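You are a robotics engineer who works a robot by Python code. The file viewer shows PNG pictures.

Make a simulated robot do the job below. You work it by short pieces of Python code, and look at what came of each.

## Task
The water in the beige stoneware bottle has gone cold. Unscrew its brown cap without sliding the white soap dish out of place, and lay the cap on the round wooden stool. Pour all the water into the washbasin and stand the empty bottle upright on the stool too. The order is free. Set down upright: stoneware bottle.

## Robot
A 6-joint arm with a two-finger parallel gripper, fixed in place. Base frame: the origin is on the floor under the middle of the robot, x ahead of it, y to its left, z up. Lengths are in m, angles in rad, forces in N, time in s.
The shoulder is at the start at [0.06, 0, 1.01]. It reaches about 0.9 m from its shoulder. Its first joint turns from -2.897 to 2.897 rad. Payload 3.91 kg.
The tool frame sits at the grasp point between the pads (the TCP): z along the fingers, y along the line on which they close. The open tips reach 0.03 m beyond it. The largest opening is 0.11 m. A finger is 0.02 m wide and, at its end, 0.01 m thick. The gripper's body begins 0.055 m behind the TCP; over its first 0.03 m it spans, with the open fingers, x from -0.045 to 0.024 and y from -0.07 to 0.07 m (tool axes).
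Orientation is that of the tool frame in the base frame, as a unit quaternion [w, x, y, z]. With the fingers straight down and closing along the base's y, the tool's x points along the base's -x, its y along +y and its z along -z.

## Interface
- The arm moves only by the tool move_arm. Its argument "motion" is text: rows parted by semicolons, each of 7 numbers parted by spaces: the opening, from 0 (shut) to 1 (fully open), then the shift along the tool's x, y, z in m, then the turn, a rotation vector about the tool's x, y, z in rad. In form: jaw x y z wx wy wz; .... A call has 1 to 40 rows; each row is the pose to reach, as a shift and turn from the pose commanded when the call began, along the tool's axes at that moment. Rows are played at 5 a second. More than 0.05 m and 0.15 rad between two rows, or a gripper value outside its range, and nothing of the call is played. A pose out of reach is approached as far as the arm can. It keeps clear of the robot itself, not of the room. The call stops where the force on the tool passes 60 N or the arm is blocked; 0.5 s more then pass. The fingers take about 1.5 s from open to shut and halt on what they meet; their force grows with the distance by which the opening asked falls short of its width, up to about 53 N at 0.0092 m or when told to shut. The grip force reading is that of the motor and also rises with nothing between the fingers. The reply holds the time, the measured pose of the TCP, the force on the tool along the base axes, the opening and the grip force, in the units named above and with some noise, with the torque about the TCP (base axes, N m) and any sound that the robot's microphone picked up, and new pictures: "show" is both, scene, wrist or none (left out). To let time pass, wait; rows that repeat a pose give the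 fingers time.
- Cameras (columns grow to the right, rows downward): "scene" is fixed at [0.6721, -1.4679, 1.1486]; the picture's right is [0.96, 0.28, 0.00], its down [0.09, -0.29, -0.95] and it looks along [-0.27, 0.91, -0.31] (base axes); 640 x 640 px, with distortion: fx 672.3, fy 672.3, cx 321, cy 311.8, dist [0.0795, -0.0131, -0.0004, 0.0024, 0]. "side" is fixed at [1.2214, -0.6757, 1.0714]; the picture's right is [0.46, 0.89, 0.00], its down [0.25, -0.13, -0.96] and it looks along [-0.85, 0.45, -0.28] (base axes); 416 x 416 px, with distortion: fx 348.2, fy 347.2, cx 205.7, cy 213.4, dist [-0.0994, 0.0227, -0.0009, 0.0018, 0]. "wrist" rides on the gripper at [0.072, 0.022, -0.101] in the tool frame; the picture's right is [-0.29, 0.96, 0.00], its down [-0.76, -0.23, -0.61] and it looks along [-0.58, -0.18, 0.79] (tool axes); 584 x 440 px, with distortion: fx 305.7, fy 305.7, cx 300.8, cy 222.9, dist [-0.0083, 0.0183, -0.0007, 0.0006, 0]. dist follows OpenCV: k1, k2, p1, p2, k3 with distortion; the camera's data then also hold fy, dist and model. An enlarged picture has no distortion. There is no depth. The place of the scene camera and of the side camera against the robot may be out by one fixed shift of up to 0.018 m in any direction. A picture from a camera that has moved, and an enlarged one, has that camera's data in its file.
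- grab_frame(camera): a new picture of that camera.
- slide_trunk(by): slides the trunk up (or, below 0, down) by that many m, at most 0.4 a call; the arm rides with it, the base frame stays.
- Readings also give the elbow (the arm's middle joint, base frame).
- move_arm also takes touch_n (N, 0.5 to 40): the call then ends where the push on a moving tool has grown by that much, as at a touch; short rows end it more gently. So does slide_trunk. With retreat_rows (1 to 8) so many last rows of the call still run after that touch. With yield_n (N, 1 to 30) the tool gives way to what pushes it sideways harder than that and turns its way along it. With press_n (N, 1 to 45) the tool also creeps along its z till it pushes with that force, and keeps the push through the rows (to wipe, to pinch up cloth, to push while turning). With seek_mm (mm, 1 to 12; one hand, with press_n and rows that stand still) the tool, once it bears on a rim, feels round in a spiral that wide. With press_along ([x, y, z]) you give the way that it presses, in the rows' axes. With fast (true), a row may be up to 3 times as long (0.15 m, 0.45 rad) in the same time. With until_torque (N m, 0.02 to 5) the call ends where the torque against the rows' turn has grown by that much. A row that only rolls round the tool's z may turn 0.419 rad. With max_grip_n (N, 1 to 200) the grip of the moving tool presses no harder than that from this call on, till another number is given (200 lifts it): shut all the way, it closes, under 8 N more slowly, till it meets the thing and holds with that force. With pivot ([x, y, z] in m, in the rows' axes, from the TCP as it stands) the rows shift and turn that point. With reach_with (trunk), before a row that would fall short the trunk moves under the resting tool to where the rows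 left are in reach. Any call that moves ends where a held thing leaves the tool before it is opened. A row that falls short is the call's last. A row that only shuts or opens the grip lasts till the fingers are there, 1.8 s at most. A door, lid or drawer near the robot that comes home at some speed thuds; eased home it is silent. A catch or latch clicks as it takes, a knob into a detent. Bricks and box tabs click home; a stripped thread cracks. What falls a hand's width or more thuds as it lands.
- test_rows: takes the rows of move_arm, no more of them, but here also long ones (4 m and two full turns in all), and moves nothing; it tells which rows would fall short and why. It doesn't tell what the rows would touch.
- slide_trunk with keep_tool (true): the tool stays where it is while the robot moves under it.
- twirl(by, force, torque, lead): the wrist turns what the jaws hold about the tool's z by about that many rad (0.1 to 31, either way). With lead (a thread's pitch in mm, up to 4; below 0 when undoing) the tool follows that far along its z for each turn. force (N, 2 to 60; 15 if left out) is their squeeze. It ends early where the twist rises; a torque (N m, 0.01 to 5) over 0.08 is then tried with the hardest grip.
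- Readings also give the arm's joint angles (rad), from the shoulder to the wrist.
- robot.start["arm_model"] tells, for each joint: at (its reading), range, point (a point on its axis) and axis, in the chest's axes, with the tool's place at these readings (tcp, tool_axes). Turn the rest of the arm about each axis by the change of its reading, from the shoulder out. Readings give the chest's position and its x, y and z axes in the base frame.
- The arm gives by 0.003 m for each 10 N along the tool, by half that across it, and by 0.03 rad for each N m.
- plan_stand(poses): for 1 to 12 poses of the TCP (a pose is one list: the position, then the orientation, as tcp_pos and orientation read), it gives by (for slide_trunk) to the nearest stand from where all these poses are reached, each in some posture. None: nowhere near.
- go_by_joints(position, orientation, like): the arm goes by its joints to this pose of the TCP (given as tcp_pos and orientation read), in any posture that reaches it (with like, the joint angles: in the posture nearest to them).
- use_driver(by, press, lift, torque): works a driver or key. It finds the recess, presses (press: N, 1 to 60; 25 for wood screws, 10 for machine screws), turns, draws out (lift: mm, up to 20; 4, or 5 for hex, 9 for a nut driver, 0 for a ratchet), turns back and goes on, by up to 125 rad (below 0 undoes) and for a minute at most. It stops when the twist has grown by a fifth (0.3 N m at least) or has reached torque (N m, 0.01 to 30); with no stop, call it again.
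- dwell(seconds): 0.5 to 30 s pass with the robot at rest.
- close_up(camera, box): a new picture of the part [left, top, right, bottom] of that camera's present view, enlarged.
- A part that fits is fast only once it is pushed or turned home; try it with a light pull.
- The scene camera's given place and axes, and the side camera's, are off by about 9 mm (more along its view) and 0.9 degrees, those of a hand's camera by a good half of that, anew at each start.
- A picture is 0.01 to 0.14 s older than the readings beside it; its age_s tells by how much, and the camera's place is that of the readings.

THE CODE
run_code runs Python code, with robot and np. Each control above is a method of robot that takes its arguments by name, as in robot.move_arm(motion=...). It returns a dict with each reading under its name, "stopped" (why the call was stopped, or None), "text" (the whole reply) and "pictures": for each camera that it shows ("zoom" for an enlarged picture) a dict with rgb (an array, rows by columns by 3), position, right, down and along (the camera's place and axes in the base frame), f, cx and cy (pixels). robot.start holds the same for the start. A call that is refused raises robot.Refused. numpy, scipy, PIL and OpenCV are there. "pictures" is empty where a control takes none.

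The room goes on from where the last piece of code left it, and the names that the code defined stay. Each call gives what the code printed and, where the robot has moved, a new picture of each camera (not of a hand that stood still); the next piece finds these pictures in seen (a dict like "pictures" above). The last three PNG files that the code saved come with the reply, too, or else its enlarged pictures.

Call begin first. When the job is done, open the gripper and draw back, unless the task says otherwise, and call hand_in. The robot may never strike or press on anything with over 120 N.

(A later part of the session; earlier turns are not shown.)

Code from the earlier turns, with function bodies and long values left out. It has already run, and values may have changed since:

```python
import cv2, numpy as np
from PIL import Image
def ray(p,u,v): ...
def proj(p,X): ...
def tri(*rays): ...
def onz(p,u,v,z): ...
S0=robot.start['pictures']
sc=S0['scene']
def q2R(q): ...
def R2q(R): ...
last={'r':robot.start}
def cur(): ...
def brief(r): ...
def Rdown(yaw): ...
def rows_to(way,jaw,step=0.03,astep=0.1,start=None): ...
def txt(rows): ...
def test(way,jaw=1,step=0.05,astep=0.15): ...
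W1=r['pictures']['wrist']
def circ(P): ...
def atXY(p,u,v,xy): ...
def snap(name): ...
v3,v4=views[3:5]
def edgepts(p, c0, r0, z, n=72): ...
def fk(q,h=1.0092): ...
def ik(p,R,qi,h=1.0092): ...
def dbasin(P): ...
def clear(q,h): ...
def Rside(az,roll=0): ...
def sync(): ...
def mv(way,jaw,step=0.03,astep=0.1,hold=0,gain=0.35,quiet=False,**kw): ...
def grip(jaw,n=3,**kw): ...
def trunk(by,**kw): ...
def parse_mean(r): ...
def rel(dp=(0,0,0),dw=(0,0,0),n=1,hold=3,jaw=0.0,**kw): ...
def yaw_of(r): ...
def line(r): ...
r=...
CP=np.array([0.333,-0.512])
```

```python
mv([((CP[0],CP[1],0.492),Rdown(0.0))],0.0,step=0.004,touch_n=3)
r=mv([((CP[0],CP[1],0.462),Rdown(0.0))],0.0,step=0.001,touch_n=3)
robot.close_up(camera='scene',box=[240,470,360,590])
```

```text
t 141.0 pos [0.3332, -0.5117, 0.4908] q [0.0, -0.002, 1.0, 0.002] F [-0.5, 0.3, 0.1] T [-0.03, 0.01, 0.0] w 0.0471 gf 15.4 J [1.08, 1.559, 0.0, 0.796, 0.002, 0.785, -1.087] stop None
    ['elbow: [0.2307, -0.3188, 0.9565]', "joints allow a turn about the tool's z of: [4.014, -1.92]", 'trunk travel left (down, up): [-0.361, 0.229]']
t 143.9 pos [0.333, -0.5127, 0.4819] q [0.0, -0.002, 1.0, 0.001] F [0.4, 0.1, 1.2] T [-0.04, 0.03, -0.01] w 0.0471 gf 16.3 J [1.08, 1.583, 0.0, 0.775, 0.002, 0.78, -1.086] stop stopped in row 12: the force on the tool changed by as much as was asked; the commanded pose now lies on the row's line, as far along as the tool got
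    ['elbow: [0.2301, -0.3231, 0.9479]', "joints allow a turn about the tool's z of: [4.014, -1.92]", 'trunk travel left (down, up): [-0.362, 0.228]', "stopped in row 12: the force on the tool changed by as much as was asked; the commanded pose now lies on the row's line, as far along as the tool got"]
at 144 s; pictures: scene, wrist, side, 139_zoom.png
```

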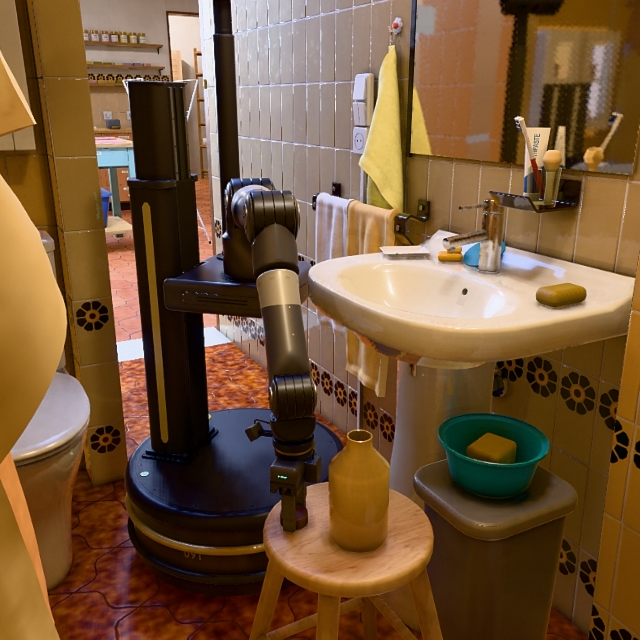

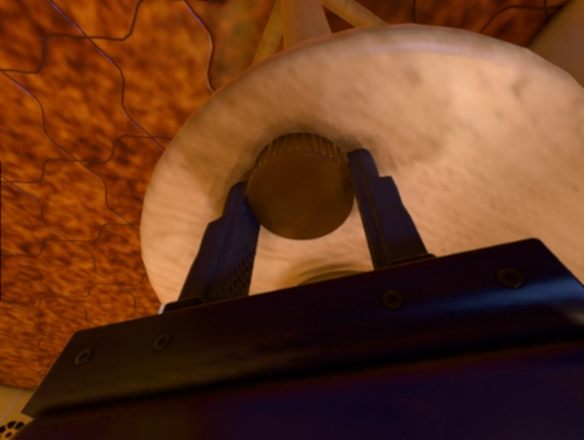

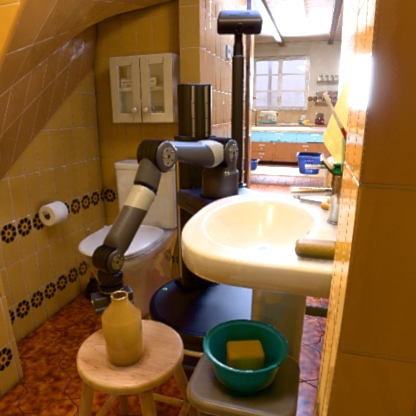

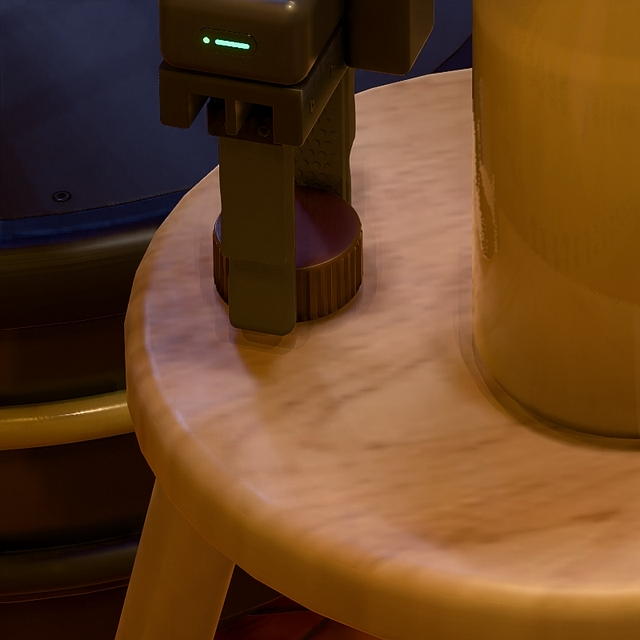

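```python
grip(0.62,n=4)
mv([((CP[0],CP[1],0.52),Rdown(0.0))],0.62,step=0.008)
mv([((CP[0]-0.005,CP[1],0.62),Rdown(0.0)),((CP[0],CP[1],0.72),Rdown(0.0))],0.62,step=0.02)
mv([((0.447,-0.5135,0.72),Rdown(0.0))],1.0,step=0.02,hold=2)
pD=snap('d0');zD=robot.close_up(camera='wrist',box=[200,10,410,220])['pictures']['zoom']
mv([((0.447,-0.5135,0.72),Rdown(1.8))],1.0,astep=0.14,hold=2)
pE=snap('d1');zE=robot.close_up(camera='wrist',box=[200,10,410,220])['pictures']['zoom']
for n,z in (('zD',zD),('zE',zE)): Image.fromarray((np.clip(z['rgb']/255.*1.3,0,1)**0.85*255).astype(np.uint8)).save(n+'.png')
```

```text
t 145.3 pos [0.333, -0.5122, 0.4821] q [0.0, -0.002, 1.0, 0.002] F [-0.7, -0.5, 0.2] T [0.01, 0.01, 0.02] w 0.0681 gf 0.0 J [1.08, 1.583, 0.0, 0.778, 0.002, 0.78, -1.086] stop None
    ['mean force: [-0.01, -0.23, 0.07]', 'elbow: [0.2309, -0.3229, 0.9454]', "joints allow a turn about the tool's z of: [4.014, -1.92]", 'trunk travel left (down, up): [-0.362, 0.228]']
t 146.7 pos [0.3341, -0.5096, 0.5188] q [0.001, 0.001, 1.0, -0.001] F [-1.0, -0.9, 0.4] T [-0.03, 0.0, -0.01] w 0.0681 gf 0.0 J [1.079, 1.484, 0.0, 0.867, 0.0, 0.785, -1.079] stop None
    ['elbow: [0.2304, -0.316, 0.9837]', "joints allow a turn about the tool's z of: [4.014, -1.92]", 'trunk travel left (down, up): [-0.362, 0.228]']
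t 149.5 pos [0.3312, -0.5102, 0.721] q [0.001, 0.001, 1.0, -0.001] F [0.1, 1.1, 0.0] T [0.02, -0.01, 0.0] w 0.0681 gf 0.1 J [1.08, 1.063, 0.0, 1.047, 0.0, 1.026, -1.08] stop None
    ['elbow: [0.2032, -0.2686, 1.1229]', "joints allow a turn about the tool's z of: [4.014, -1.92]", 'trunk travel left (down, up): [-0.362, 0.228]']
t 151.5 pos [0.4462, -0.513, 0.7191] q [0.001, 0.001, 1.0, -0.001] F [-0.1, -0.2, -0.5] T [-0.01, 0.03, -0.01] w 0.1097 gf 0.0 J [0.925, 1.243, 0.0, 0.672, 0.0, 1.222, -0.922] stop None
    ['mean force: [0.26, 0.21, 0.28]', 'elbow: [0.261, -0.269, 1.0687]', "joints allow a turn about the tool's z of: [3.84, -2.094]", 'trunk travel left (down, up): [-0.362, 0.228]']
t 155.5 pos [0.4478, -0.5137, 0.7196] q [0.0, 0.783, -0.622, 0.0] F [0.5, 0.0, 0.4] T [-0.01, 0.02, 0.02] w 0.1097 gf 0.1 J [0.925, 1.248, 0.0, 0.661, 0.0, 1.23, -2.723] stop None
    ['mean force: [0.35, -0.04, 0.16]', 'elbow: [0.2638, -0.2673, 1.0665]', "joints allow a turn about the tool's z of: [5.585, -0.175]", 'trunk travel left (down, up): [-0.362, 0.228]']
at 156 s; pictures: scene, wrist, side, d1.png, zD.png, zE.png
```

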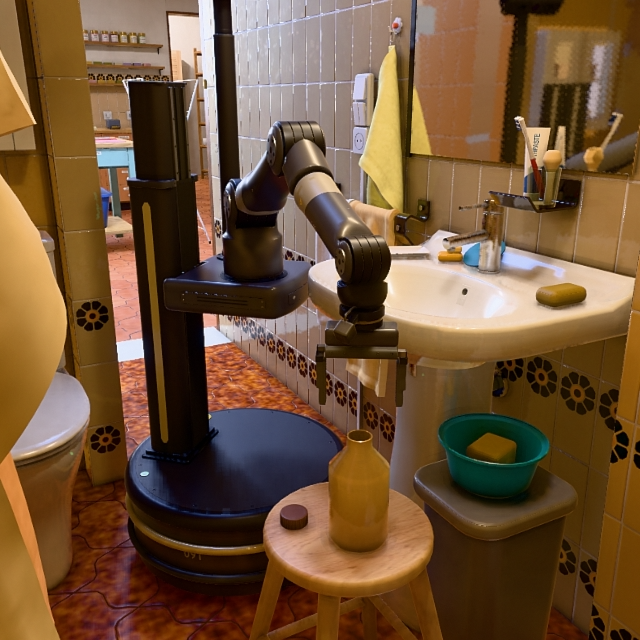

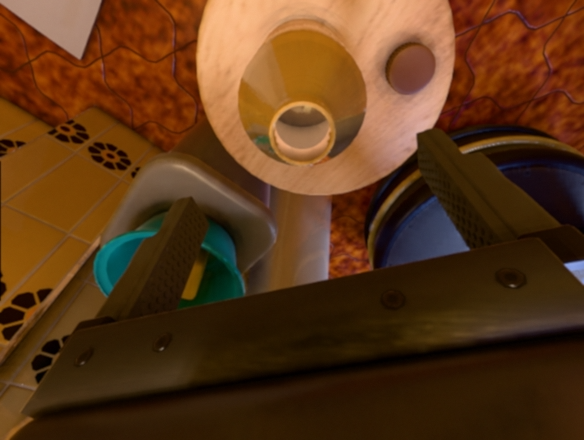

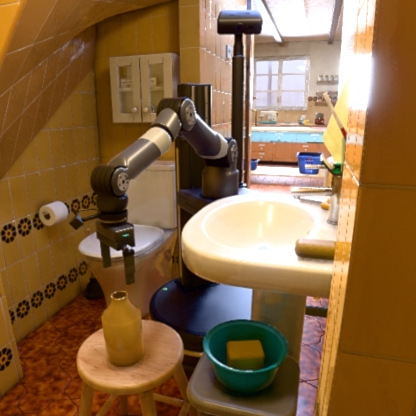

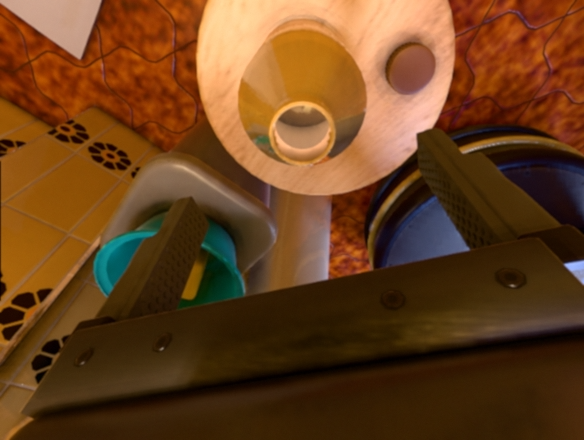

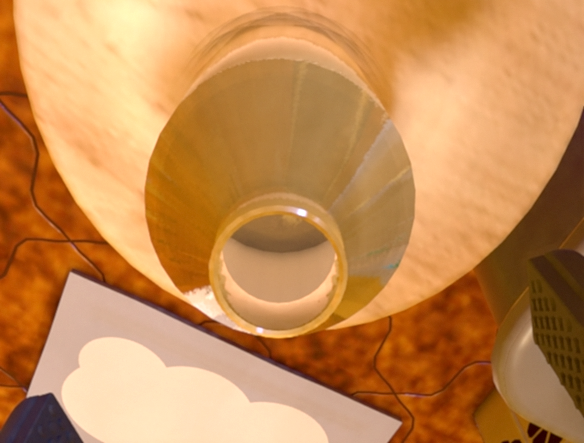

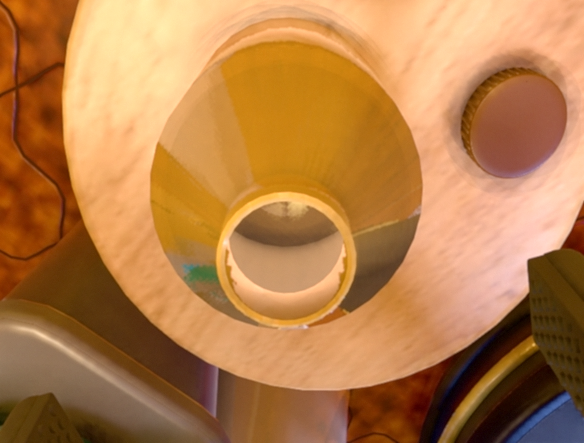

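```python
print(tri(ray(zD,278,271),ray(zE,286,259)))
for z in (0.633,0.636):
    print(z,circ([onz(zD,u,v,z) for u,v in [(209,273),(347,270),(278,205),(278,338)]]),circ([onz(zE,u,v,z) for u,v in [(217,258),(356,260),(286,192),(286,326)]]))
for z in (0.572,0.577,0.582):
    print(z,circ([onz(zD,u,v,z) for u,v in [(145,195),(415,195),(280,59),(185,298),(385,285)]]),circ([onz(zE,u,v,z) for u,v in [(151,190),(422,180),(285,41),(190,285),(390,275)]]))
B=np.array([0.447,-0.5135])
h=0.92
for h in (0.92,0.85):
  for az in (-0.5,-0.35,-0.2):
    for back in (0.12,0.0):
        a_=np.array([np.cos(az),np.sin(az)])
        q,e_=ik(np.r_[B-back*a_,0.535],Rside(az),[1.2,1.5,0,1.2,2.2,1.3,0.3],h);print(h,az,back,q,round(e_,4),np.array(clear(q,h)))
print('pour')
for h in (0.92,1.0,1.1):
  for az in (0,0.3,0.6):
    q=[0.9,0.8,0,1.5,1.8,1.3,0.5]
    for tilt,z in ((0,0.93),(1.57,0.92),(2.8,0.96)):
        R=Rside(az,-tilt);mouth=np.array([0.46,-0.15]);p=np.r_[mouth-0.1*R[:2,0],z]
        q,e_=ik(p,R,q,h);print(h,az,tilt,p,q,round(e_,4),np.array(clear(q,h)))
```

```text
(array([ 0.4475, -0.516 ,  0.6334]), [0.0008095511272164671, 0.0008095511272165559])
0.633 (array([ 0.4498, -0.5161]), np.float64(0.02118722317402545), np.float64(5.704728785040212e-05)) (array([ 0.4468, -0.515 ]), np.float64(0.02081603784433132), np.float64(7.414522076661288e-05))
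0.636 (array([ 0.4486, -0.5157]), np.float64(0.02085162829799093), np.float64(5.6143687726044855e-05)) (array([ 0.4467, -0.5162]), np.float64(0.0204845722735483), np.float64(7.296456438496852e-05))
0.572 (array([ 0.451 , -0.5163]), np.float64(0.051477964695018114), np.float64(0.00024651254638266237)) (array([ 0.4468, -0.5152]), np.float64(0.050909966215745395), np.float64(0.00029653477910003274))
0.577 (array([ 0.4495, -0.5158]), np.float64(0.050450050064531876), np.float64(0.00024159017125519584)) (array([ 0.4467, -0.5167]), np.float64(0.04988931733410823), np.float64(0.0002905898156056526))
0.582 (array([ 0.448 , -0.5153]), np.float64(0.04942213543403549), np.float64(0.00023666779612775262)) (array([ 0.4466, -0.5181]), np.float64(0.048868668452484165), np.float64(0.00028464485211127707))
0.92 -0.5 0.12 [1.2932 1.7852 0.     1.2379 2.3448 1.4874 0.0847] 0.0 [0.158 0.177 0.192 0.192 0.21 ]
0.92 -0.5 0.0 [1.1079 1.831  0.     0.9062 2.4936 1.2415 0.2399] 0.0 [0.158 0.138 0.14  0.142 0.196]
0.92 -0.35 0.12 [1.37   1.7946 0.     1.1129 2.1093 1.4487 0.2007] 0.0 [0.158 0.185 0.222 0.222 0.232]
0.92 -0.35 0.0 [1.1571 1.8528 0.     0.8166 2.2767 1.2505 0.3536] 0.0 [0.158 0.144 0.157 0.161 0.203]
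0.92 -0.2 0.12 [1.4191 1.8219 0.     0.9477 1.9001 1.445  0.3513] 0.0 [0.158 0.188 0.242 0.245 0.253]
0.92 -0.2 0.0 [1.1956 1.8869 0.     0.6953 2.0731 1.2776 0.484 ] 0.0 [0.158 0.147 0.17  0.177 0.21 ]
0.85 -0.5 0.12 [1.2932 1.5929 0.     1.4376 2.3453 1.4926 0.0794] 0.0 [0.158 0.154 0.193 0.193 0.21 ]
0.85 -0.5 0.0 [1.1079 1.6335 0.     1.1213 2.4972 1.2556 0.2287] 0.0 [0.158 0.123 0.141 0.143 0.196]
0.85 -0.35 0.12 [1.37   1.6012 0.     1.3156 2.1103 1.4535 0.1926] 0.0 [0.158 0.16  0.223 0.223 0.232]
0.85 -0.35 0.0 [1.1571 1.6521 0.     1.0404 2.2824 1.2655 0.3352] 0.0 [0.158 0.131 0.16  0.163 0.203]
0.85 -0.2 0.12 [1.4191 1.6256 0.     1.1596 1.9019 1.45   0.3365] 0.0 [0.158 0.163 0.244 0.246 0.253]
0.85 -0.2 0.0 [1.1956 1.6801 0.     0.9344 2.0814 1.2933 0.4546] 0.0 [0.158 0.136 0.173 0.18  0.21 ]
pour
0.92 0 0 [ 0.46 -0.15  0.93] [0.6558 0.5054 0.     2.2577 2.4499 1.2732 0.2382] 0.0 [0.158 0.205 0.355 0.14  0.14 ]
0.92 0 1.57 [ 0.46 -0.25  0.92] [ 0.9084  0.6289  0.      2.0361  2.1768  1.2845 -1.1831] 0.0 [0.158 0.205 0.339 0.144 0.13 ]
0.92 0 2.8 [ 0.46   -0.1835  0.96  ] [ 0.7553  0.4244  0.      2.182   2.311   1.1901 -2.4137] 0.0 [0.158 0.205 0.371 0.171 0.17 ]
0.92 0.3 0 [ 0.46 -0.15  0.93] [0.8009 0.5652 0.     2.1111 1.9968 1.366  0.4212] 0.0 [0.158 0.205 0.348 0.143 0.14 ]
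0.92 0.3 1.57 [ 0.4896 -0.2455  0.92  ] [ 0.9187  0.7232  0.      1.8113  1.8638  1.3726 -0.9919] 0.0 [0.158 0.205 0.323 0.15  0.13 ]
0.92 0.3 2.8 [ 0.4699 -0.182   0.96  ] [ 0.8479  0.5175  0.      2.0074  1.9226  1.3309 -2.2257] 0.0 [0.158 0.205 0.361 0.176 0.17 ]
0.92 0.6 0 [ 0.46 -0.15  0.93] [0.8557 0.6473 0.     1.9223 1.6677 1.5085 0.5693] 0.0 [0.158 0.205 0.336 0.148 0.14 ]
0.92 0.6 1.57 [ 0.5165 -0.2325  0.92  ] [ 0.8811  0.8279  0.      1.5753  1.6372  1.5104 -0.8332] 0.0 [0.158 0.205 0.304 0.148 0.13 ]
0.92 0.6 2.8 [ 0.4789 -0.1776  0.96  ] [ 0.8657  0.623   0.      1.8037  1.6503  1.5019 -2.0875] 0.0 [0.158 0.205 0.346 0.178 0.17 ]
1.0 0 0 [ 0.46 -0.15  0.93] [0.6558 0.833  0.     2.2282 2.4842 1.5068 0.0493] 0.0 [0.164 0.263 0.368 0.14  0.14 ]
1.0 0 1.57 [ 0.46 -0.25  0.92] [ 0.9084  0.8888  0.      2.004   2.2181  1.4185 -1.372 ] 0.0 [0.164 0.263 0.356 0.145 0.13 ]
1.0 0 2.8 [ 0.46   -0.1835  0.96  ] [ 0.7553  0.7206  0.      2.1819  2.3719  1.3972 -2.6342] 0.0 [0.164 0.263 0.393 0.171 0.17 ]
1.0 0.3 0 [ 0.46 -0.15  0.93] [0.8009 0.8433 0.     2.0855 2.0315 1.4748 0.1906] 0.0 [0.164 0.263 0.365 0.143 0.14 ]
1.0 0.3 1.57 [ 0.4896 -0.2455  0.92  ] [ 0.9187  0.9402  0.      1.783   1.8946  1.43   -1.1742] 0.0 [0.164 0.263 0.345 0.15  0.13 ]
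1.0 0.3 2.8 [ 0.4699 -0.182   0.96  ] [ 0.8479  0.7633  0.      2.0072  1.9679  1.4212 -2.4587] 0.0 [0.164 0.263 0.385 0.176 0.17 ]
1.0 0.6 0 [ 0.46 -0.15  0.93] [0.8557 0.8814 0.     1.8998 1.6786 1.5302 0.3586] 0.0 [0.164 0.263 0.357 0.148 0.14 ]
1.0 0.6 1.57 [ 0.5165 -0.2325  0.92  ] [ 0.8811  1.0151  0.      1.5488  1.646   1.5218 -0.9938] 0.0 [0.164 0.263 0.326 0.148 0.13 ]
1.0 0.6 2.8 [ 0.4789 -0.1776  0.96  ] [ 0.8657  0.8298  0.      1.8036  1.6627  1.5196 -2.2937] 0.0 [0.164 0.263 0.373 0.178 0.17 ]
1.1 0 0 [ 0.46 -0.15  0.93] [ 0.6558  1.2103  0.      2.0933  2.4794  1.6986 -0.0991] 0.0 [0.214 0.348 0.366 0.14  0.14 ]
1.1 0 1.57 [ 0.46 -0.25  0.92] [ 0.9084  1.2093  0.      1.8805  2.2325  1.5386 -1.5289] 0.0 [0.214 0.348 0.364 0.145 0.13 ]
1.1 0 2.8 [ 0.46   -0.1835  0.96  ] [ 0.7553  1.0912  0.      2.0834  2.386   1.5945 -2.8224] 0.0 [0.214 0.348 0.399 0.171 0.17 ]
1.1 0.3 0 [ 0.46 -0.15  0.93] [ 0.8009  1.1827  0.      1.9651  2.0407  1.5734 -0.0052] 0.0 [0.214 0.348 0.37  0.143 0.14 ]
1.1 0.3 1.57 [ 0.4896 -0.2455  0.92  ] [ 0.9187  1.2217  0.      1.6713  1.9128  1.4856 -1.3357] 0.0 [0.214 0.348 0.358 0.15  0.13 ]
1.1 0.3 2.8 [ 0.4699 -0.182   0.96  ] [ 0.8479  1.0843  0.      1.9206  1.9902  1.5146 -2.6749] 0.0 [0.214 0.348 0.399 0.176 0.17 ]
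1.1 0.6 0 [ 0.46 -0.15  0.93] [0.8557 1.1814 0.     1.7915 1.6843 1.5514 0.168 ] 0.0 [0.214 0.348 0.368 0.148 0.14 ]
1.1 0.6 1.57 [ 0.5165 -0.2325  0.92  ] [ 0.8811  1.2674  0.      1.4426  1.6523  1.5332 -1.1395] 0.0 [0.214 0.348 0.342 0.148 0.13 ]
1.1 0.6 2.8 [ 0.4789 -0.1776  0.96  ] [ 0.8657  1.109   0.      1.7252  1.671   1.5389 -2.4938] 0.0 [0.214 0.348 0.391 0.179 0.17 ]
at 156 s; pictures: none, as the robot has not moved
```

```python
B=np.array([0.4475,-0.516]);AZ=-0.35;a_=np.array([np.cos(AZ),np.sin(AZ)])
h=last['r']['chest position'][2];print(h)
print('toilet front',onz(sc,88,410,0.42),onz(S0['side'],80,243,0.42),onz(S0['side'],150,252,0.42))
qa,_=ik(np.array([0.22,-0.52,0.80]),Rdown(-1.4),[1.3,1,0,1,0,1,0],h)
qb,_=ik(np.r_[B-0.15*a_,0.80],Rside(AZ),[1.3,1.2,0,1.5,2.1,1.4,0.2],h)
print(qa,qb)
path=[]
for s in np.linspace(0,1,13):
    q=qa+(qb-qa)*s;p,R,pts=fk(q,h);path.append((p,R))
    print(p,R[:,2],'wrist',pts[5],'tip-basin %.3f'%dbasin(p+0.03*R[:,2]),np.array(clear(q,h)))
```

```text
0.9228
toilet front [-0.2855 -0.1949  0.42  ] [-0.5702 -0.4786  0.42  ] [-0.2876 -0.1894  0.42  ]
[ 1.272   0.8641  0.      1.171  -0.0001  1.1069  0.128 ] [1.4342 1.07   0.     1.7026 2.0291 1.401  0.3296]
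[ 0.22 -0.52  0.8 ] [ 0. -0. -1.] wrist [ 0.2199 -0.52    1.005 ] tip-basin 0.285 [0.158 0.206 0.367 0.352 0.293]
[ 0.2364 -0.491   0.7813] [ 0.1238  0.1191 -0.9851] wrist [ 0.2109 -0.5154  0.9832] tip-basin 0.247 [0.158 0.206 0.361 0.342 0.267]
[ 0.254  -0.4647  0.7691] [ 0.2543  0.2187 -0.9421] wrist [ 0.2017 -0.5095  0.9621] tip-basin 0.211 [0.158 0.206 0.355 0.332 0.243]
[ 0.272  -0.4424  0.7626] [ 0.3872  0.2934 -0.8741] wrist [ 0.1925 -0.5025  0.9418] tip-basin 0.178 [0.158 0.206 0.349 0.323 0.222]
[ 0.2895 -0.4249  0.7612] [ 0.5179  0.3388 -0.7855] wrist [ 0.1832 -0.4943  0.9222] tip-basin 0.149 [0.158 0.206 0.344 0.314 0.204]
[ 0.3056 -0.4129  0.7638] [ 0.6415  0.3521 -0.6815] wrist [ 0.174  -0.485   0.9035] tip-basin 0.127 [0.158 0.206 0.339 0.305 0.189]
[ 0.3193 -0.4067  0.7692] [ 0.7531  0.332  -0.568 ] wrist [ 0.1648 -0.4747  0.8856] tip-basin 0.112 [0.158 0.206 0.334 0.297 0.179]
[ 0.3296 -0.4062  0.7763] [ 0.8478  0.2792 -0.451 ] wrist [ 0.1558 -0.4634  0.8687] tip-basin 0.105 [0.158 0.206 0.33  0.29  0.173]
[ 0.3358 -0.4111  0.7839] [ 0.9211  0.1958 -0.3364] wrist [ 0.1469 -0.4511  0.8528] tip-basin 0.106 [0.158 0.206 0.326 0.284 0.172]
[ 0.337  -0.4205  0.7909] [ 0.9694  0.0859 -0.2298] wrist [ 0.1383 -0.438   0.838 ] tip-basin 0.114 [0.158 0.206 0.322 0.278 0.175]
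[ 0.3328 -0.4334  0.7964] [ 0.9897 -0.045  -0.1359] wrist [ 0.1299 -0.4241  0.8242] tip-basin 0.130 [0.158 0.206 0.318 0.272 0.183]
[ 0.3227 -0.4486  0.7996] [ 0.98   -0.1904 -0.0584] wrist [ 0.1218 -0.4094  0.8115] tip-basin 0.152 [0.158 0.206 0.314 0.266 0.194]
[ 0.3066 -0.4646  0.8   ] [ 0.9394 -0.3429 -0.    ] wrist [ 0.1141 -0.3942  0.8   ] tip-basin 0.179 [0.158 0.206 0.311 0.26  0.208]
at 156 s; pictures: none, as the robot has not moved
```

```python
mv([((0.42,-0.53,0.78),Rdown(1.4)),((0.24,-0.53,0.81),Rdown(0.0)),((0.22,-0.52,0.80),Rdown(-1.4))],1.0,astep=0.14,gain=0.5)
mv(path[1:],1.0,astep=0.1,hold=1,gain=0.5)
```

```text
t 161.1 pos [0.22, -0.5203, 0.7994] q [-0.001, 0.643, 0.766, 0.0] F [0.8, -0.4, -0.4] T [-0.01, 0.05, -0.04] w 0.1097 gf 0.2 J [1.272, 0.859, 0.0, 1.173, -0.002, 1.108, 0.127] stop None
    ['elbow: [0.1361, -0.2478, 1.1812]', "joints allow a turn about the tool's z of: [2.793, -3.142]", 'trunk travel left (down, up): [-0.362, 0.228]']
t 168.4 pos [0.3072, -0.4648, 0.7994] q [0.125, 0.695, -0.122, 0.698] F [0.1, 0.7, 0.1] T [-0.02, 0.01, 0.0] w 0.1097 gf 0.1 J [1.433, 1.068, 0.0, 1.707, 2.033, 1.405, 0.325] stop None
    ['elbow: [0.1012, -0.2982, 1.1223]', "joints allow a turn about the tool's z of: [2.618, -3.316]", 'trunk travel left (down, up): [-0.362, 0.228]']
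at 168 s; pictures: scene, wrist, side
```

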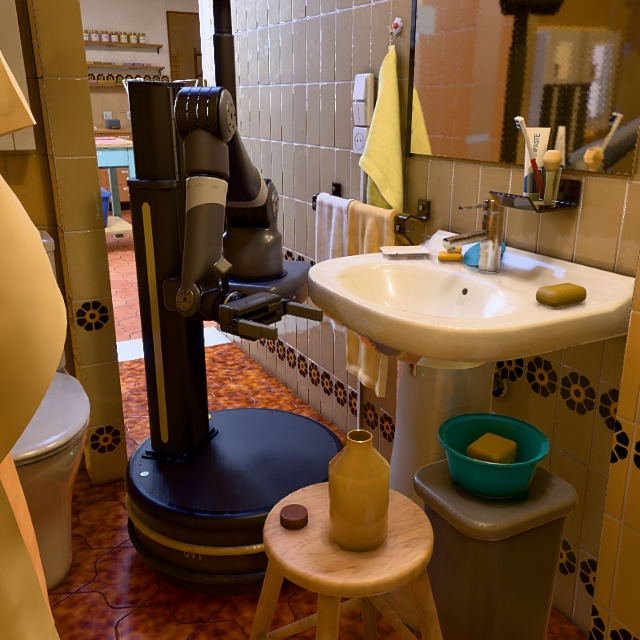

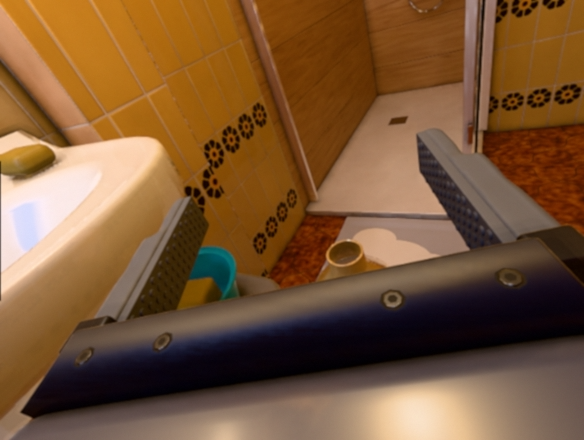

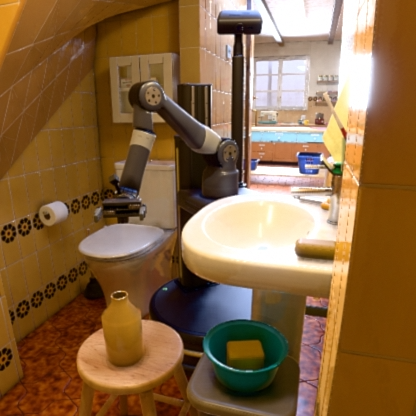

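```python
ZG=0.537
mv([(np.r_[B-0.13*a_,0.66],Rside(AZ)),(np.r_[B-0.12*a_,0.58],Rside(AZ))],1.0,step=0.02,hold=1)
mv([(np.r_[B-0.11*a_,ZG],Rside(AZ))],1.0,step=0.005,hold=2,touch_n=4,gain=0.5)
pF=snap('f0')
robot.close_up(camera='scene',box=[200,380,440,620])
```

```text
t 171.4 pos [0.3351, -0.4755, 0.5796] q [0.125, 0.695, -0.121, 0.698] F [-0.3, -0.1, 0.1] T [-0.01, 0.01, 0.02] w 0.1097 gf 0.0 J [1.368, 1.676, 0.0, 1.234, 2.112, 1.456, 0.194] stop None
    ['elbow: [0.1307, -0.3576, 0.9145]', "joints allow a turn about the tool's z of: [2.793, -3.142]", 'trunk travel left (down, up): [-0.362, 0.228]']
t 173.8 pos [0.3429, -0.4797, 0.5369] q [0.122, 0.696, -0.126, 0.696] F [0.3, -0.2, 0.1] T [-0.01, -0.01, 0.03] w 0.1097 gf 0.0 J [1.351, 1.792, 0.0, 1.093, 2.126, 1.433, 0.222] stop None
    ['mean force: [-0.09, -0.41, 0.04]', 'elbow: [0.1393, -0.3515, 0.8696]', "joints allow a turn about the tool's z of: [2.793, -3.142]", 'trunk travel left (down, up): [-0.362, 0.228]']
at 174 s; pictures: scene, wrist, side, f0.png
```

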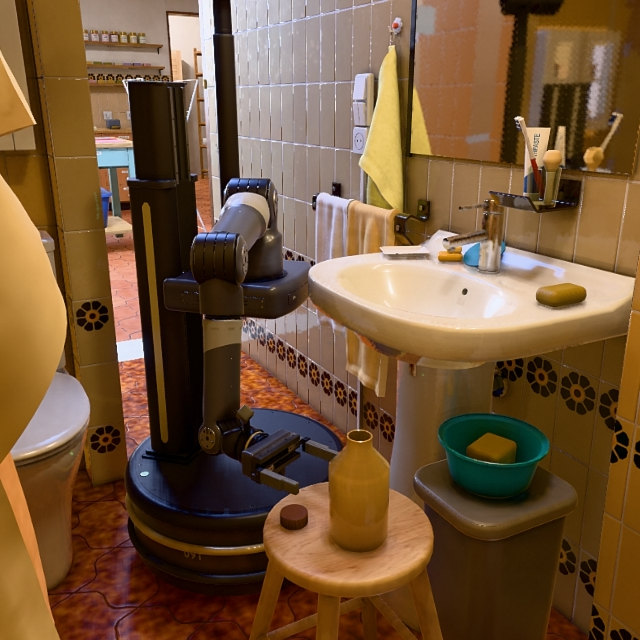

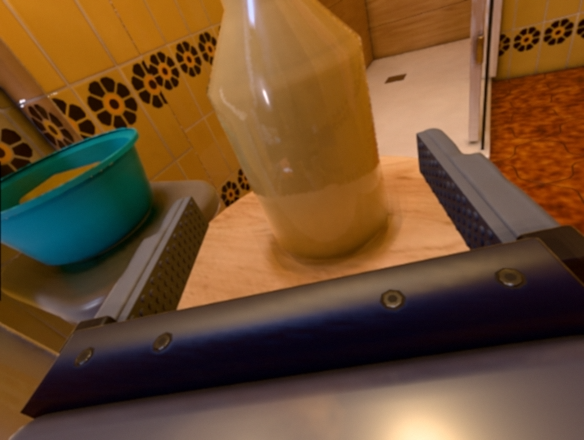

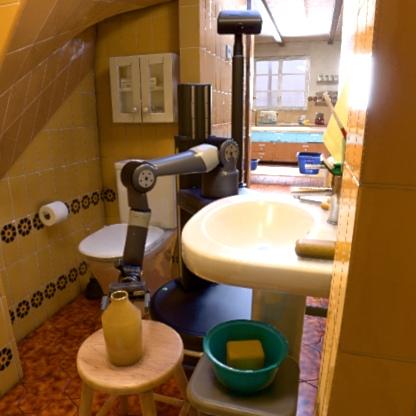

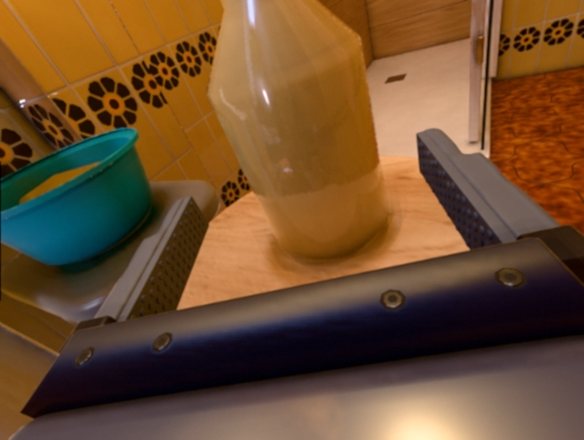

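```python
def overlay(p,name,Bxy,z0=0.45,scale=2):
    im=cv2.resize(p['rgb'],None,fx=scale,fy=scale,interpolation=cv2.INTER_CUBIC).copy()
    t=np.linspace(0,2*np.pi,100)
    for z,r_ in ((z0+0.008,0.05),(ZG,0.05),(z0+0.127,0.05)):
        uv=(proj(p,np.c_[Bxy[0]+r_*np.cos(t),Bxy[1]+r_*np.sin(t),np.full(100,z)])+0.5)*scale-0.5
        cv2.polylines(im,[np.round(uv).astype(np.int32)],True,(0,255,0),1)
    for s in (1,-1):
        P=np.array([[0.01,s*0.055,0.03],[-0.01,s*0.055,0.03],[-0.01,s*0.055,-0.03],[0.01,s*0.055,-0.03]])
        uv=(proj(p,p['tcp']+P@p['R'].T)+0.5)*scale-0.5
        cv2.polylines(im,[np.round(uv).astype(np.int32)],True,(255,0,0),1)
    Image.fromarray(im).save(name)
overlay(pF,'o0.png',B)
mv([(np.r_[B-0.06*a_,ZG],Rside(AZ))],1.0,step=0.005,hold=2,touch_n=2.5,gain=0.5)
pG=snap('f1');overlay(pG,'o1.png',B)
```

```text
t 177.1 pos [0.393, -0.4947, 0.5373] q [0.122, 0.696, -0.124, 0.696] F [0.2, 0.5, 0.2] T [0.01, -0.03, 0.0] w 0.1097 gf 0.1 J [1.253, 1.812, 0.0, 0.984, 2.21, 1.358, 0.279] stop None
    ['mean force: [0.61, -0.02, -0.46]', 'elbow: [0.1743, -0.3435, 0.8633]', "joints allow a turn about the tool's z of: [2.618, -3.142]", 'trunk travel left (down, up): [-0.362, 0.228]']
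at 178 s; pictures: scene, wrist, side, o0.png, f1.png, o1.png
```

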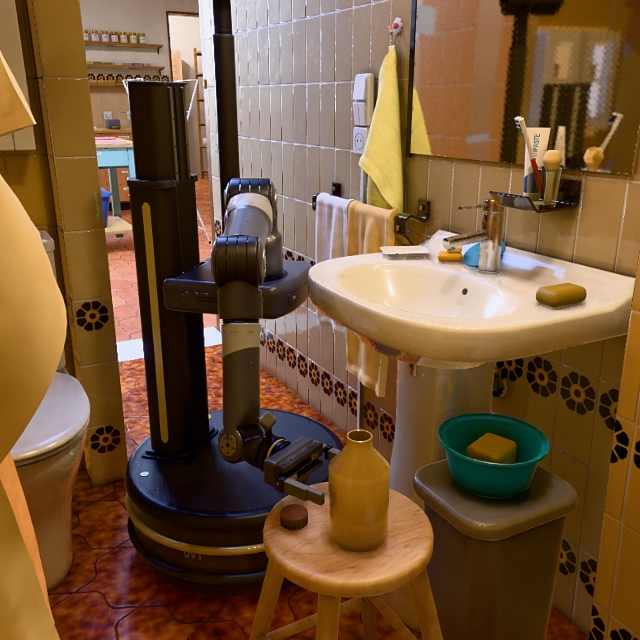

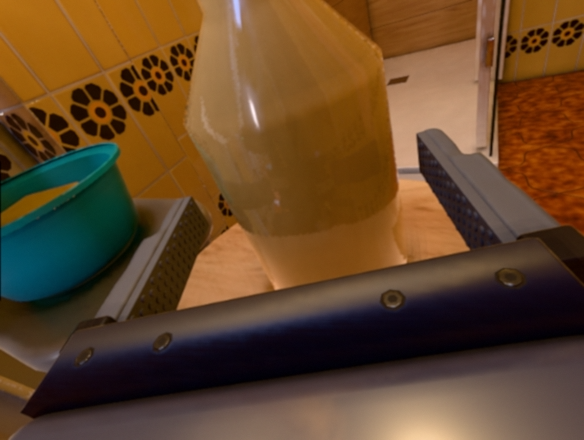

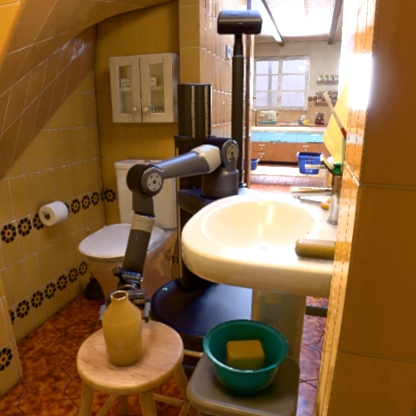

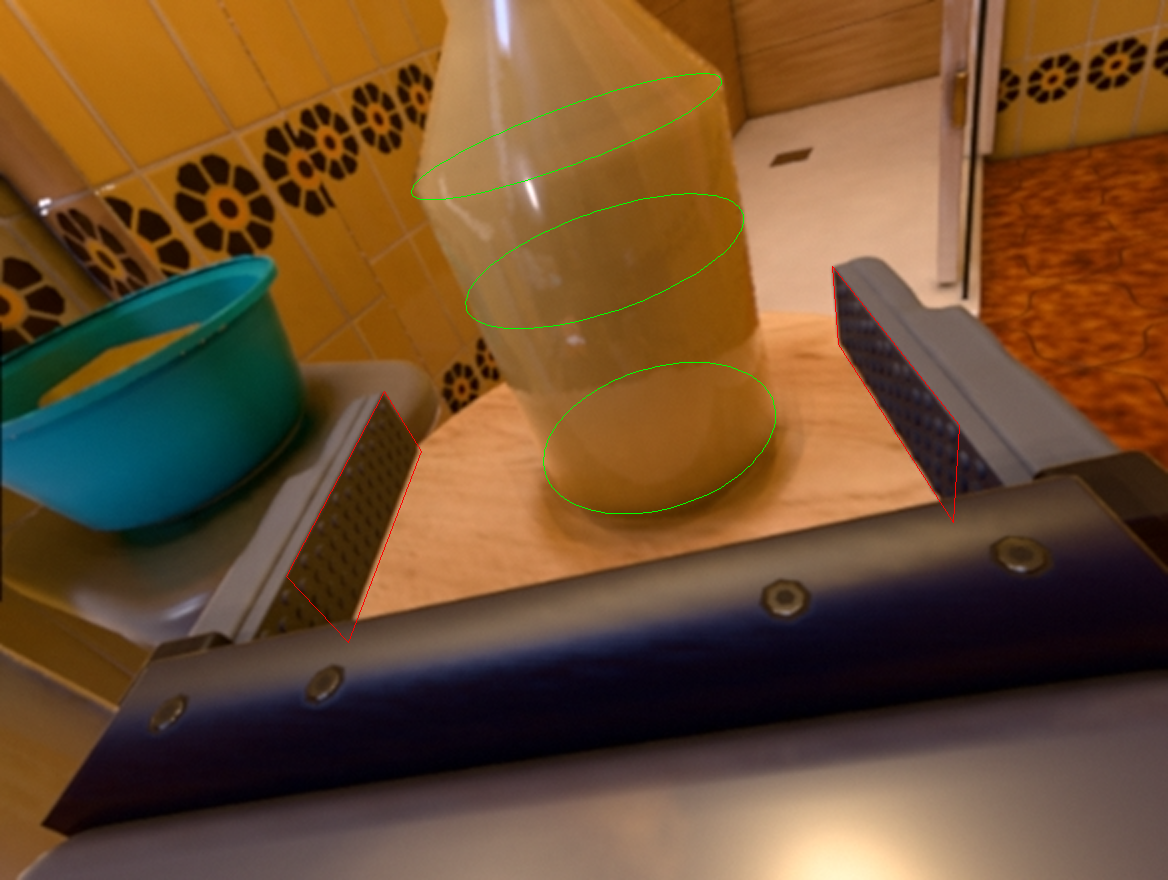

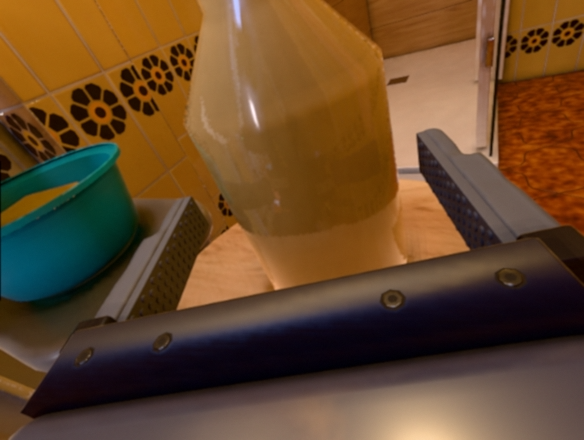

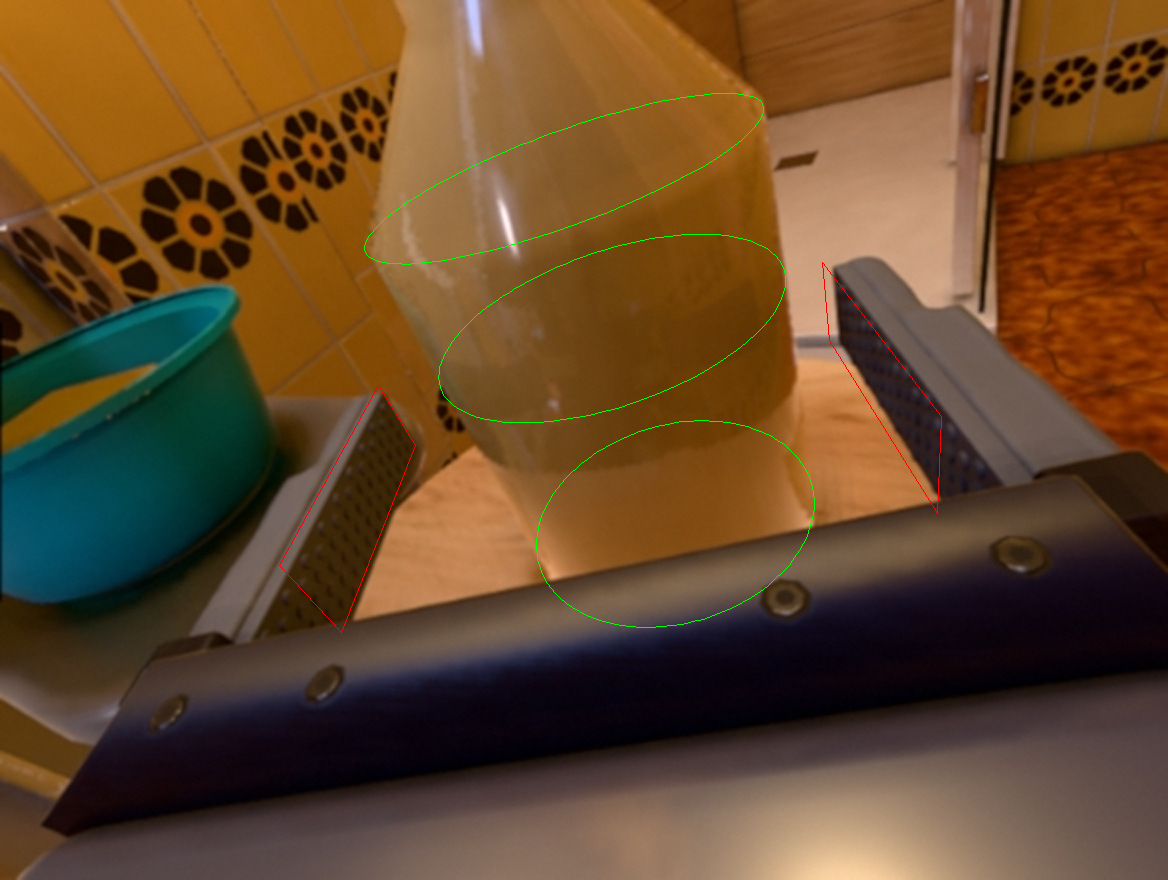

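```python
mv([(np.r_[B-0.03*a_,ZG],Rside(AZ))],1.0,step=0.004,hold=2,touch_n=2.5,gain=0.5)
if not last['r']['stopped']:
    mv([(np.r_[B-0.003*a_,ZG],Rside(AZ))],1.0,step=0.003,hold=2,touch_n=2.5,gain=0.5)
robot.close_up(camera='scene',box=[250,410,430,590])
robot.close_up(camera='side',box=[70,270,180,380])
```

```text
t 179.8 pos [0.4177, -0.5058, 0.5375] q [0.125, 0.698, -0.121, 0.695] F [-1.1, 0.3, -0.2] T [0.0, 0.03, -0.04] w 0.1097 gf 0.0 J [1.206, 1.826, 0.0, 0.909, 2.243, 1.304, 0.307] stop None
    ['mean force: [-0.16, -0.08, -0.08]', 'elbow: [0.1863, -0.3372, 0.859]', "joints allow a turn about the tool's z of: [2.618, -3.316]", 'trunk travel left (down, up): [-0.362, 0.228]']
t 182.4 pos [0.4449, -0.5153, 0.5363] q [0.124, 0.696, -0.123, 0.697] F [-0.3, 0.5, 0.0] T [-0.02, -0.01, -0.03] w 0.1097 gf 0.0 J [1.162, 1.85, 0.0, 0.82, 2.274, 1.255, 0.353] stop None
    ['mean force: [0.03, 0.17, -0.11]', 'elbow: [0.2034, -0.3286, 0.8508]', "joints allow a turn about the tool's z of: [2.618, -3.316]", 'trunk travel left (down, up): [-0.362, 0.228]']
at 182 s; pictures: scene, wrist, side, 168_zoom.png, 169_zoom.png
```

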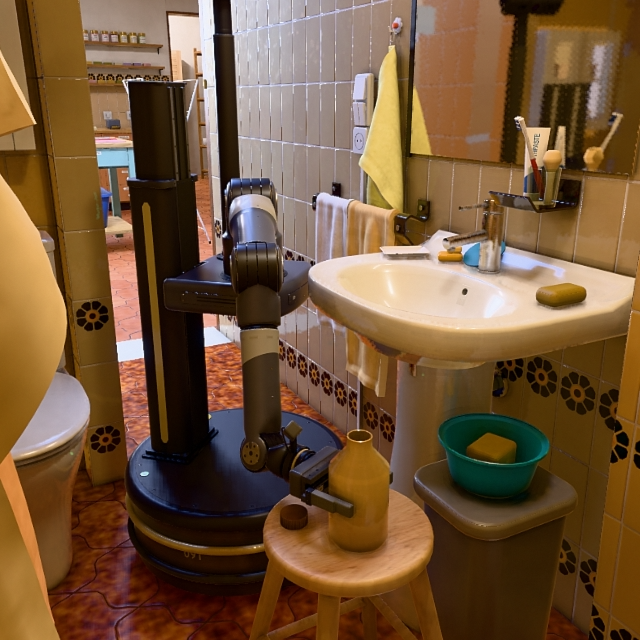

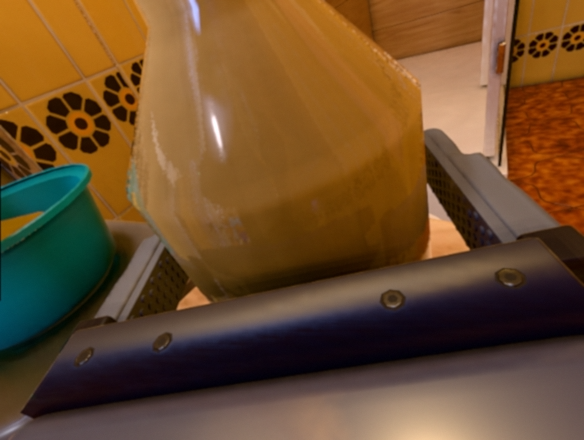

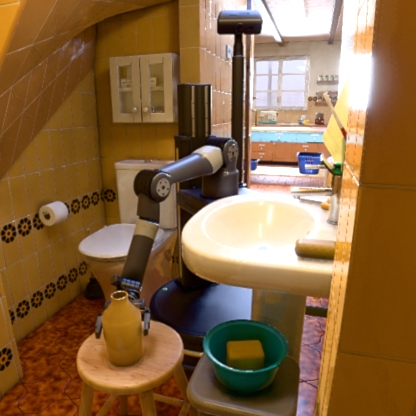

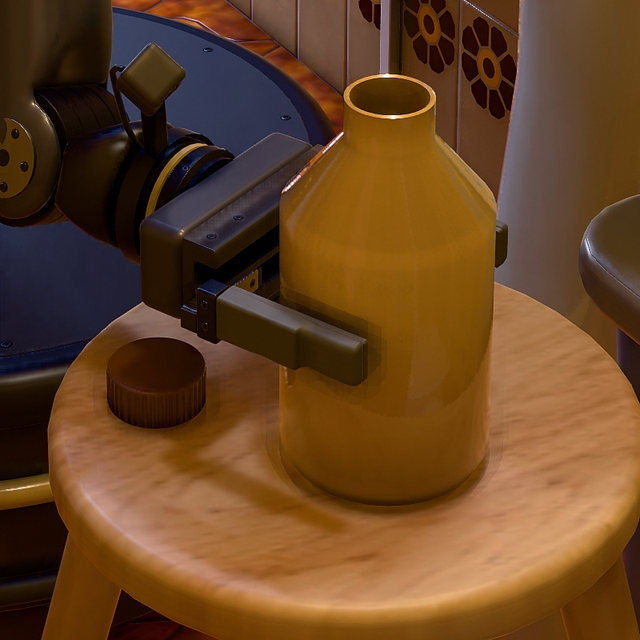

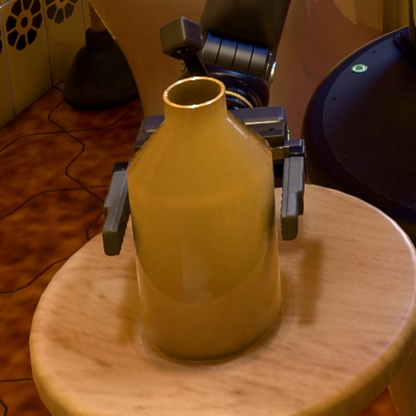

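```python
grip(0.92,n=3)
grip(0.88,n=3)
grip(0.0,n=4,max_grip_n=200)
mv([(np.r_[B-0.003*a_,ZG+0.03],Rside(AZ))],0.0,step=0.003,hold=6,gain=0.3)
robot.close_up(camera='scene',box=[250,390,430,570])
```

```text
t 183.4 pos [0.4449, -0.5148, 0.5364] q [0.122, 0.696, -0.122, 0.697] F [0.6, -1.0, 0.3] T [0.02, -0.01, 0.01] w 0.101 gf 0.1 J [1.162, 1.848, 0.0, 0.824, 2.274, 1.255, 0.353] stop None
    ['mean force: [-0.07, 0.2, -0.18]', 'elbow: [0.2008, -0.3296, 0.8525]', "joints allow a turn about the tool's z of: [2.618, -3.316]", 'trunk travel left (down, up): [-0.362, 0.228]']
t 184.9 pos [0.4452, -0.5154, 0.536] q [0.122, 0.697, -0.124, 0.696] F [-0.3, 0.7, 0.3] T [-0.02, 0.01, 0.01] w 0.0978 gf 0.1 J [1.161, 1.848, 0.0, 0.822, 2.272, 1.251, 0.358] stop None
    ['mean force: [-0.31, -0.04, -0.01]', 'elbow: [0.2008, -0.3296, 0.8525]', "joints allow a turn about the tool's z of: [2.618, -3.316]", 'trunk travel left (down, up): [-0.362, 0.228]']
t 186.1 pos [0.4452, -0.5152, 0.5361] q [0.122, 0.696, -0.125, 0.696] F [-0.1, -2.3, 0.5] T [-0.05, -0.08, 0.01] w 0.0961 gf 52.7 J [1.161, 1.848, 0.0, 0.822, 2.274, 1.253, 0.356] stop None
    ['mean force: [0.23, -1.04, 0.42]', 'elbow: [0.2008, -0.3296, 0.8525]', "joints allow a turn about the tool's z of: [2.618, -3.316]", 'trunk travel left (down, up): [-0.362, 0.228]']
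t 190.3 pos [0.4449, -0.5151, 0.5669] q [0.122, 0.698, -0.122, 0.695] F [-0.5, -0.5, -14.8] T [-0.01, 0.01, 0.01] w 0.096 gf 52.6 J [1.162, 1.756, 0.0, 0.934, 2.276, 1.264, 0.337] stop None
    ['mean force: [-0.1, 0.07, -14.95]', 'elbow: [0.2049, -0.3352, 0.8845]', "joints allow a turn about the tool's z of: [2.618, -3.316]", 'trunk travel left (down, up): [-0.362, 0.228]']
at 190 s; pictures: scene, wrist, side, 175_zoom.png
```

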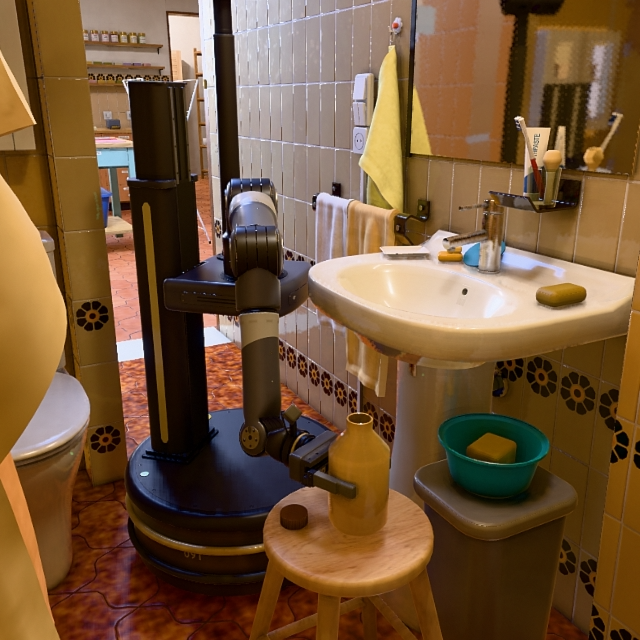

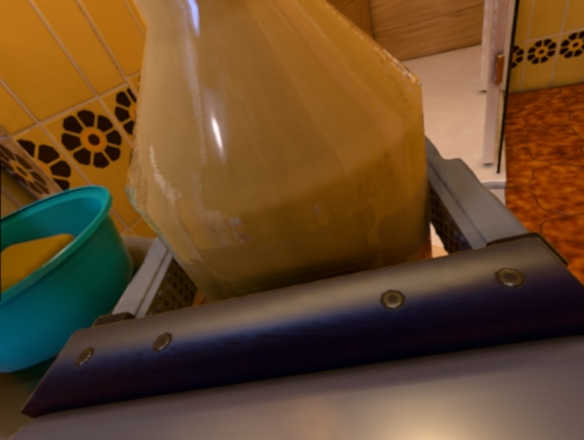

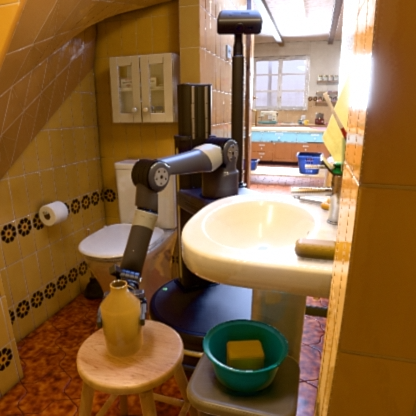

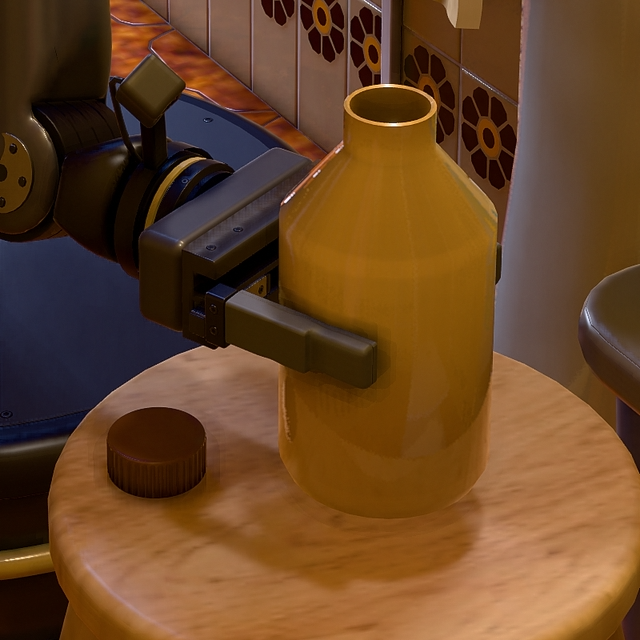

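```python
def smooth(fn,n,jaw=0.0,hold=2,gain=0.3,quiet=False,**kw):
    ss=np.linspace(0,1,n+1)[1:];ss=0.5-0.5*np.cos(np.pi*ss)
    return mv([fn(s) for s in ss],jaw,step=0.05,astep=0.15,hold=hold,gain=gain,quiet=quiet,**kw)
p0=np.r_[B-0.003*a_,ZG+0.03];p1=np.array([0.43,-0.525,0.935])
smooth(lambda s:(p0+(p1-p0)*s,Rside(AZ)),34)
nn=np.array([0.71,0.704]);tt=np.array([0.704,-0.71])
bowl=np.array([onz(W1,u,v,0.785)[:2] for u,v in [(330,20),(330,65),(312,105),(270,143),(200,165),(120,160),(65,135),(35,85),(30,30)]]+[onz(v3,u,v,0.785)[:2] for u,v in [(240,5),(222,80),(218,150),(245,200),(290,222),(350,210)]])
print(np.c_[bowl,bowl@nn,bowl@tt]);D=np.array([0.477,-0.1125]);print(D@nn,D@tt)
```

```text
t 197.9 pos [0.4311, -0.5239, 0.9356] q [0.124, 0.697, -0.123, 0.695] F [0.2, 0.9, -14.2] T [0.03, 0.02, -0.02] w 0.096 gf 52.5 J [1.199, 0.857, 0.0, 1.438, 2.098, 1.051, 0.702] stop None
    ['mean force: [0.05, -0.2, -15.03]', 'elbow: [0.1546, -0.2374, 1.1832]', "joints allow a turn about the tool's z of: [2.269, -3.665]", 'trunk travel left (down, up): [-0.362, 0.228]']
[[ 0.3146  0.0446  0.2548  0.1898]
 [ 0.3601  0.0734  0.3073  0.2014]
 [ 0.4209  0.0788  0.3543  0.2404]
 [ 0.508   0.0482  0.3947  0.3234]
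 [ 0.6036 -0.0419  0.3991  0.4546]
 [ 0.6611 -0.166   0.3525  0.5833]
 [ 0.6578 -0.2515  0.2899  0.6417]
 [ 0.5951 -0.2942  0.2154  0.6279]
 [ 0.5208 -0.2999  0.1586  0.5795]
 [ 0.3421 -0.2011  0.1013  0.3837]
 [ 0.4093 -0.2565  0.11    0.4703]
 [ 0.4974 -0.3057  0.138   0.5672]
 [ 0.5932 -0.3022  0.2084  0.6322]
 [ 0.6602 -0.2436  0.2972  0.6377]
 [ 0.6655 -0.1355  0.3772  0.5647]]
0.25947 0.4156829999999999
at 198 s; pictures: scene, wrist, side
```

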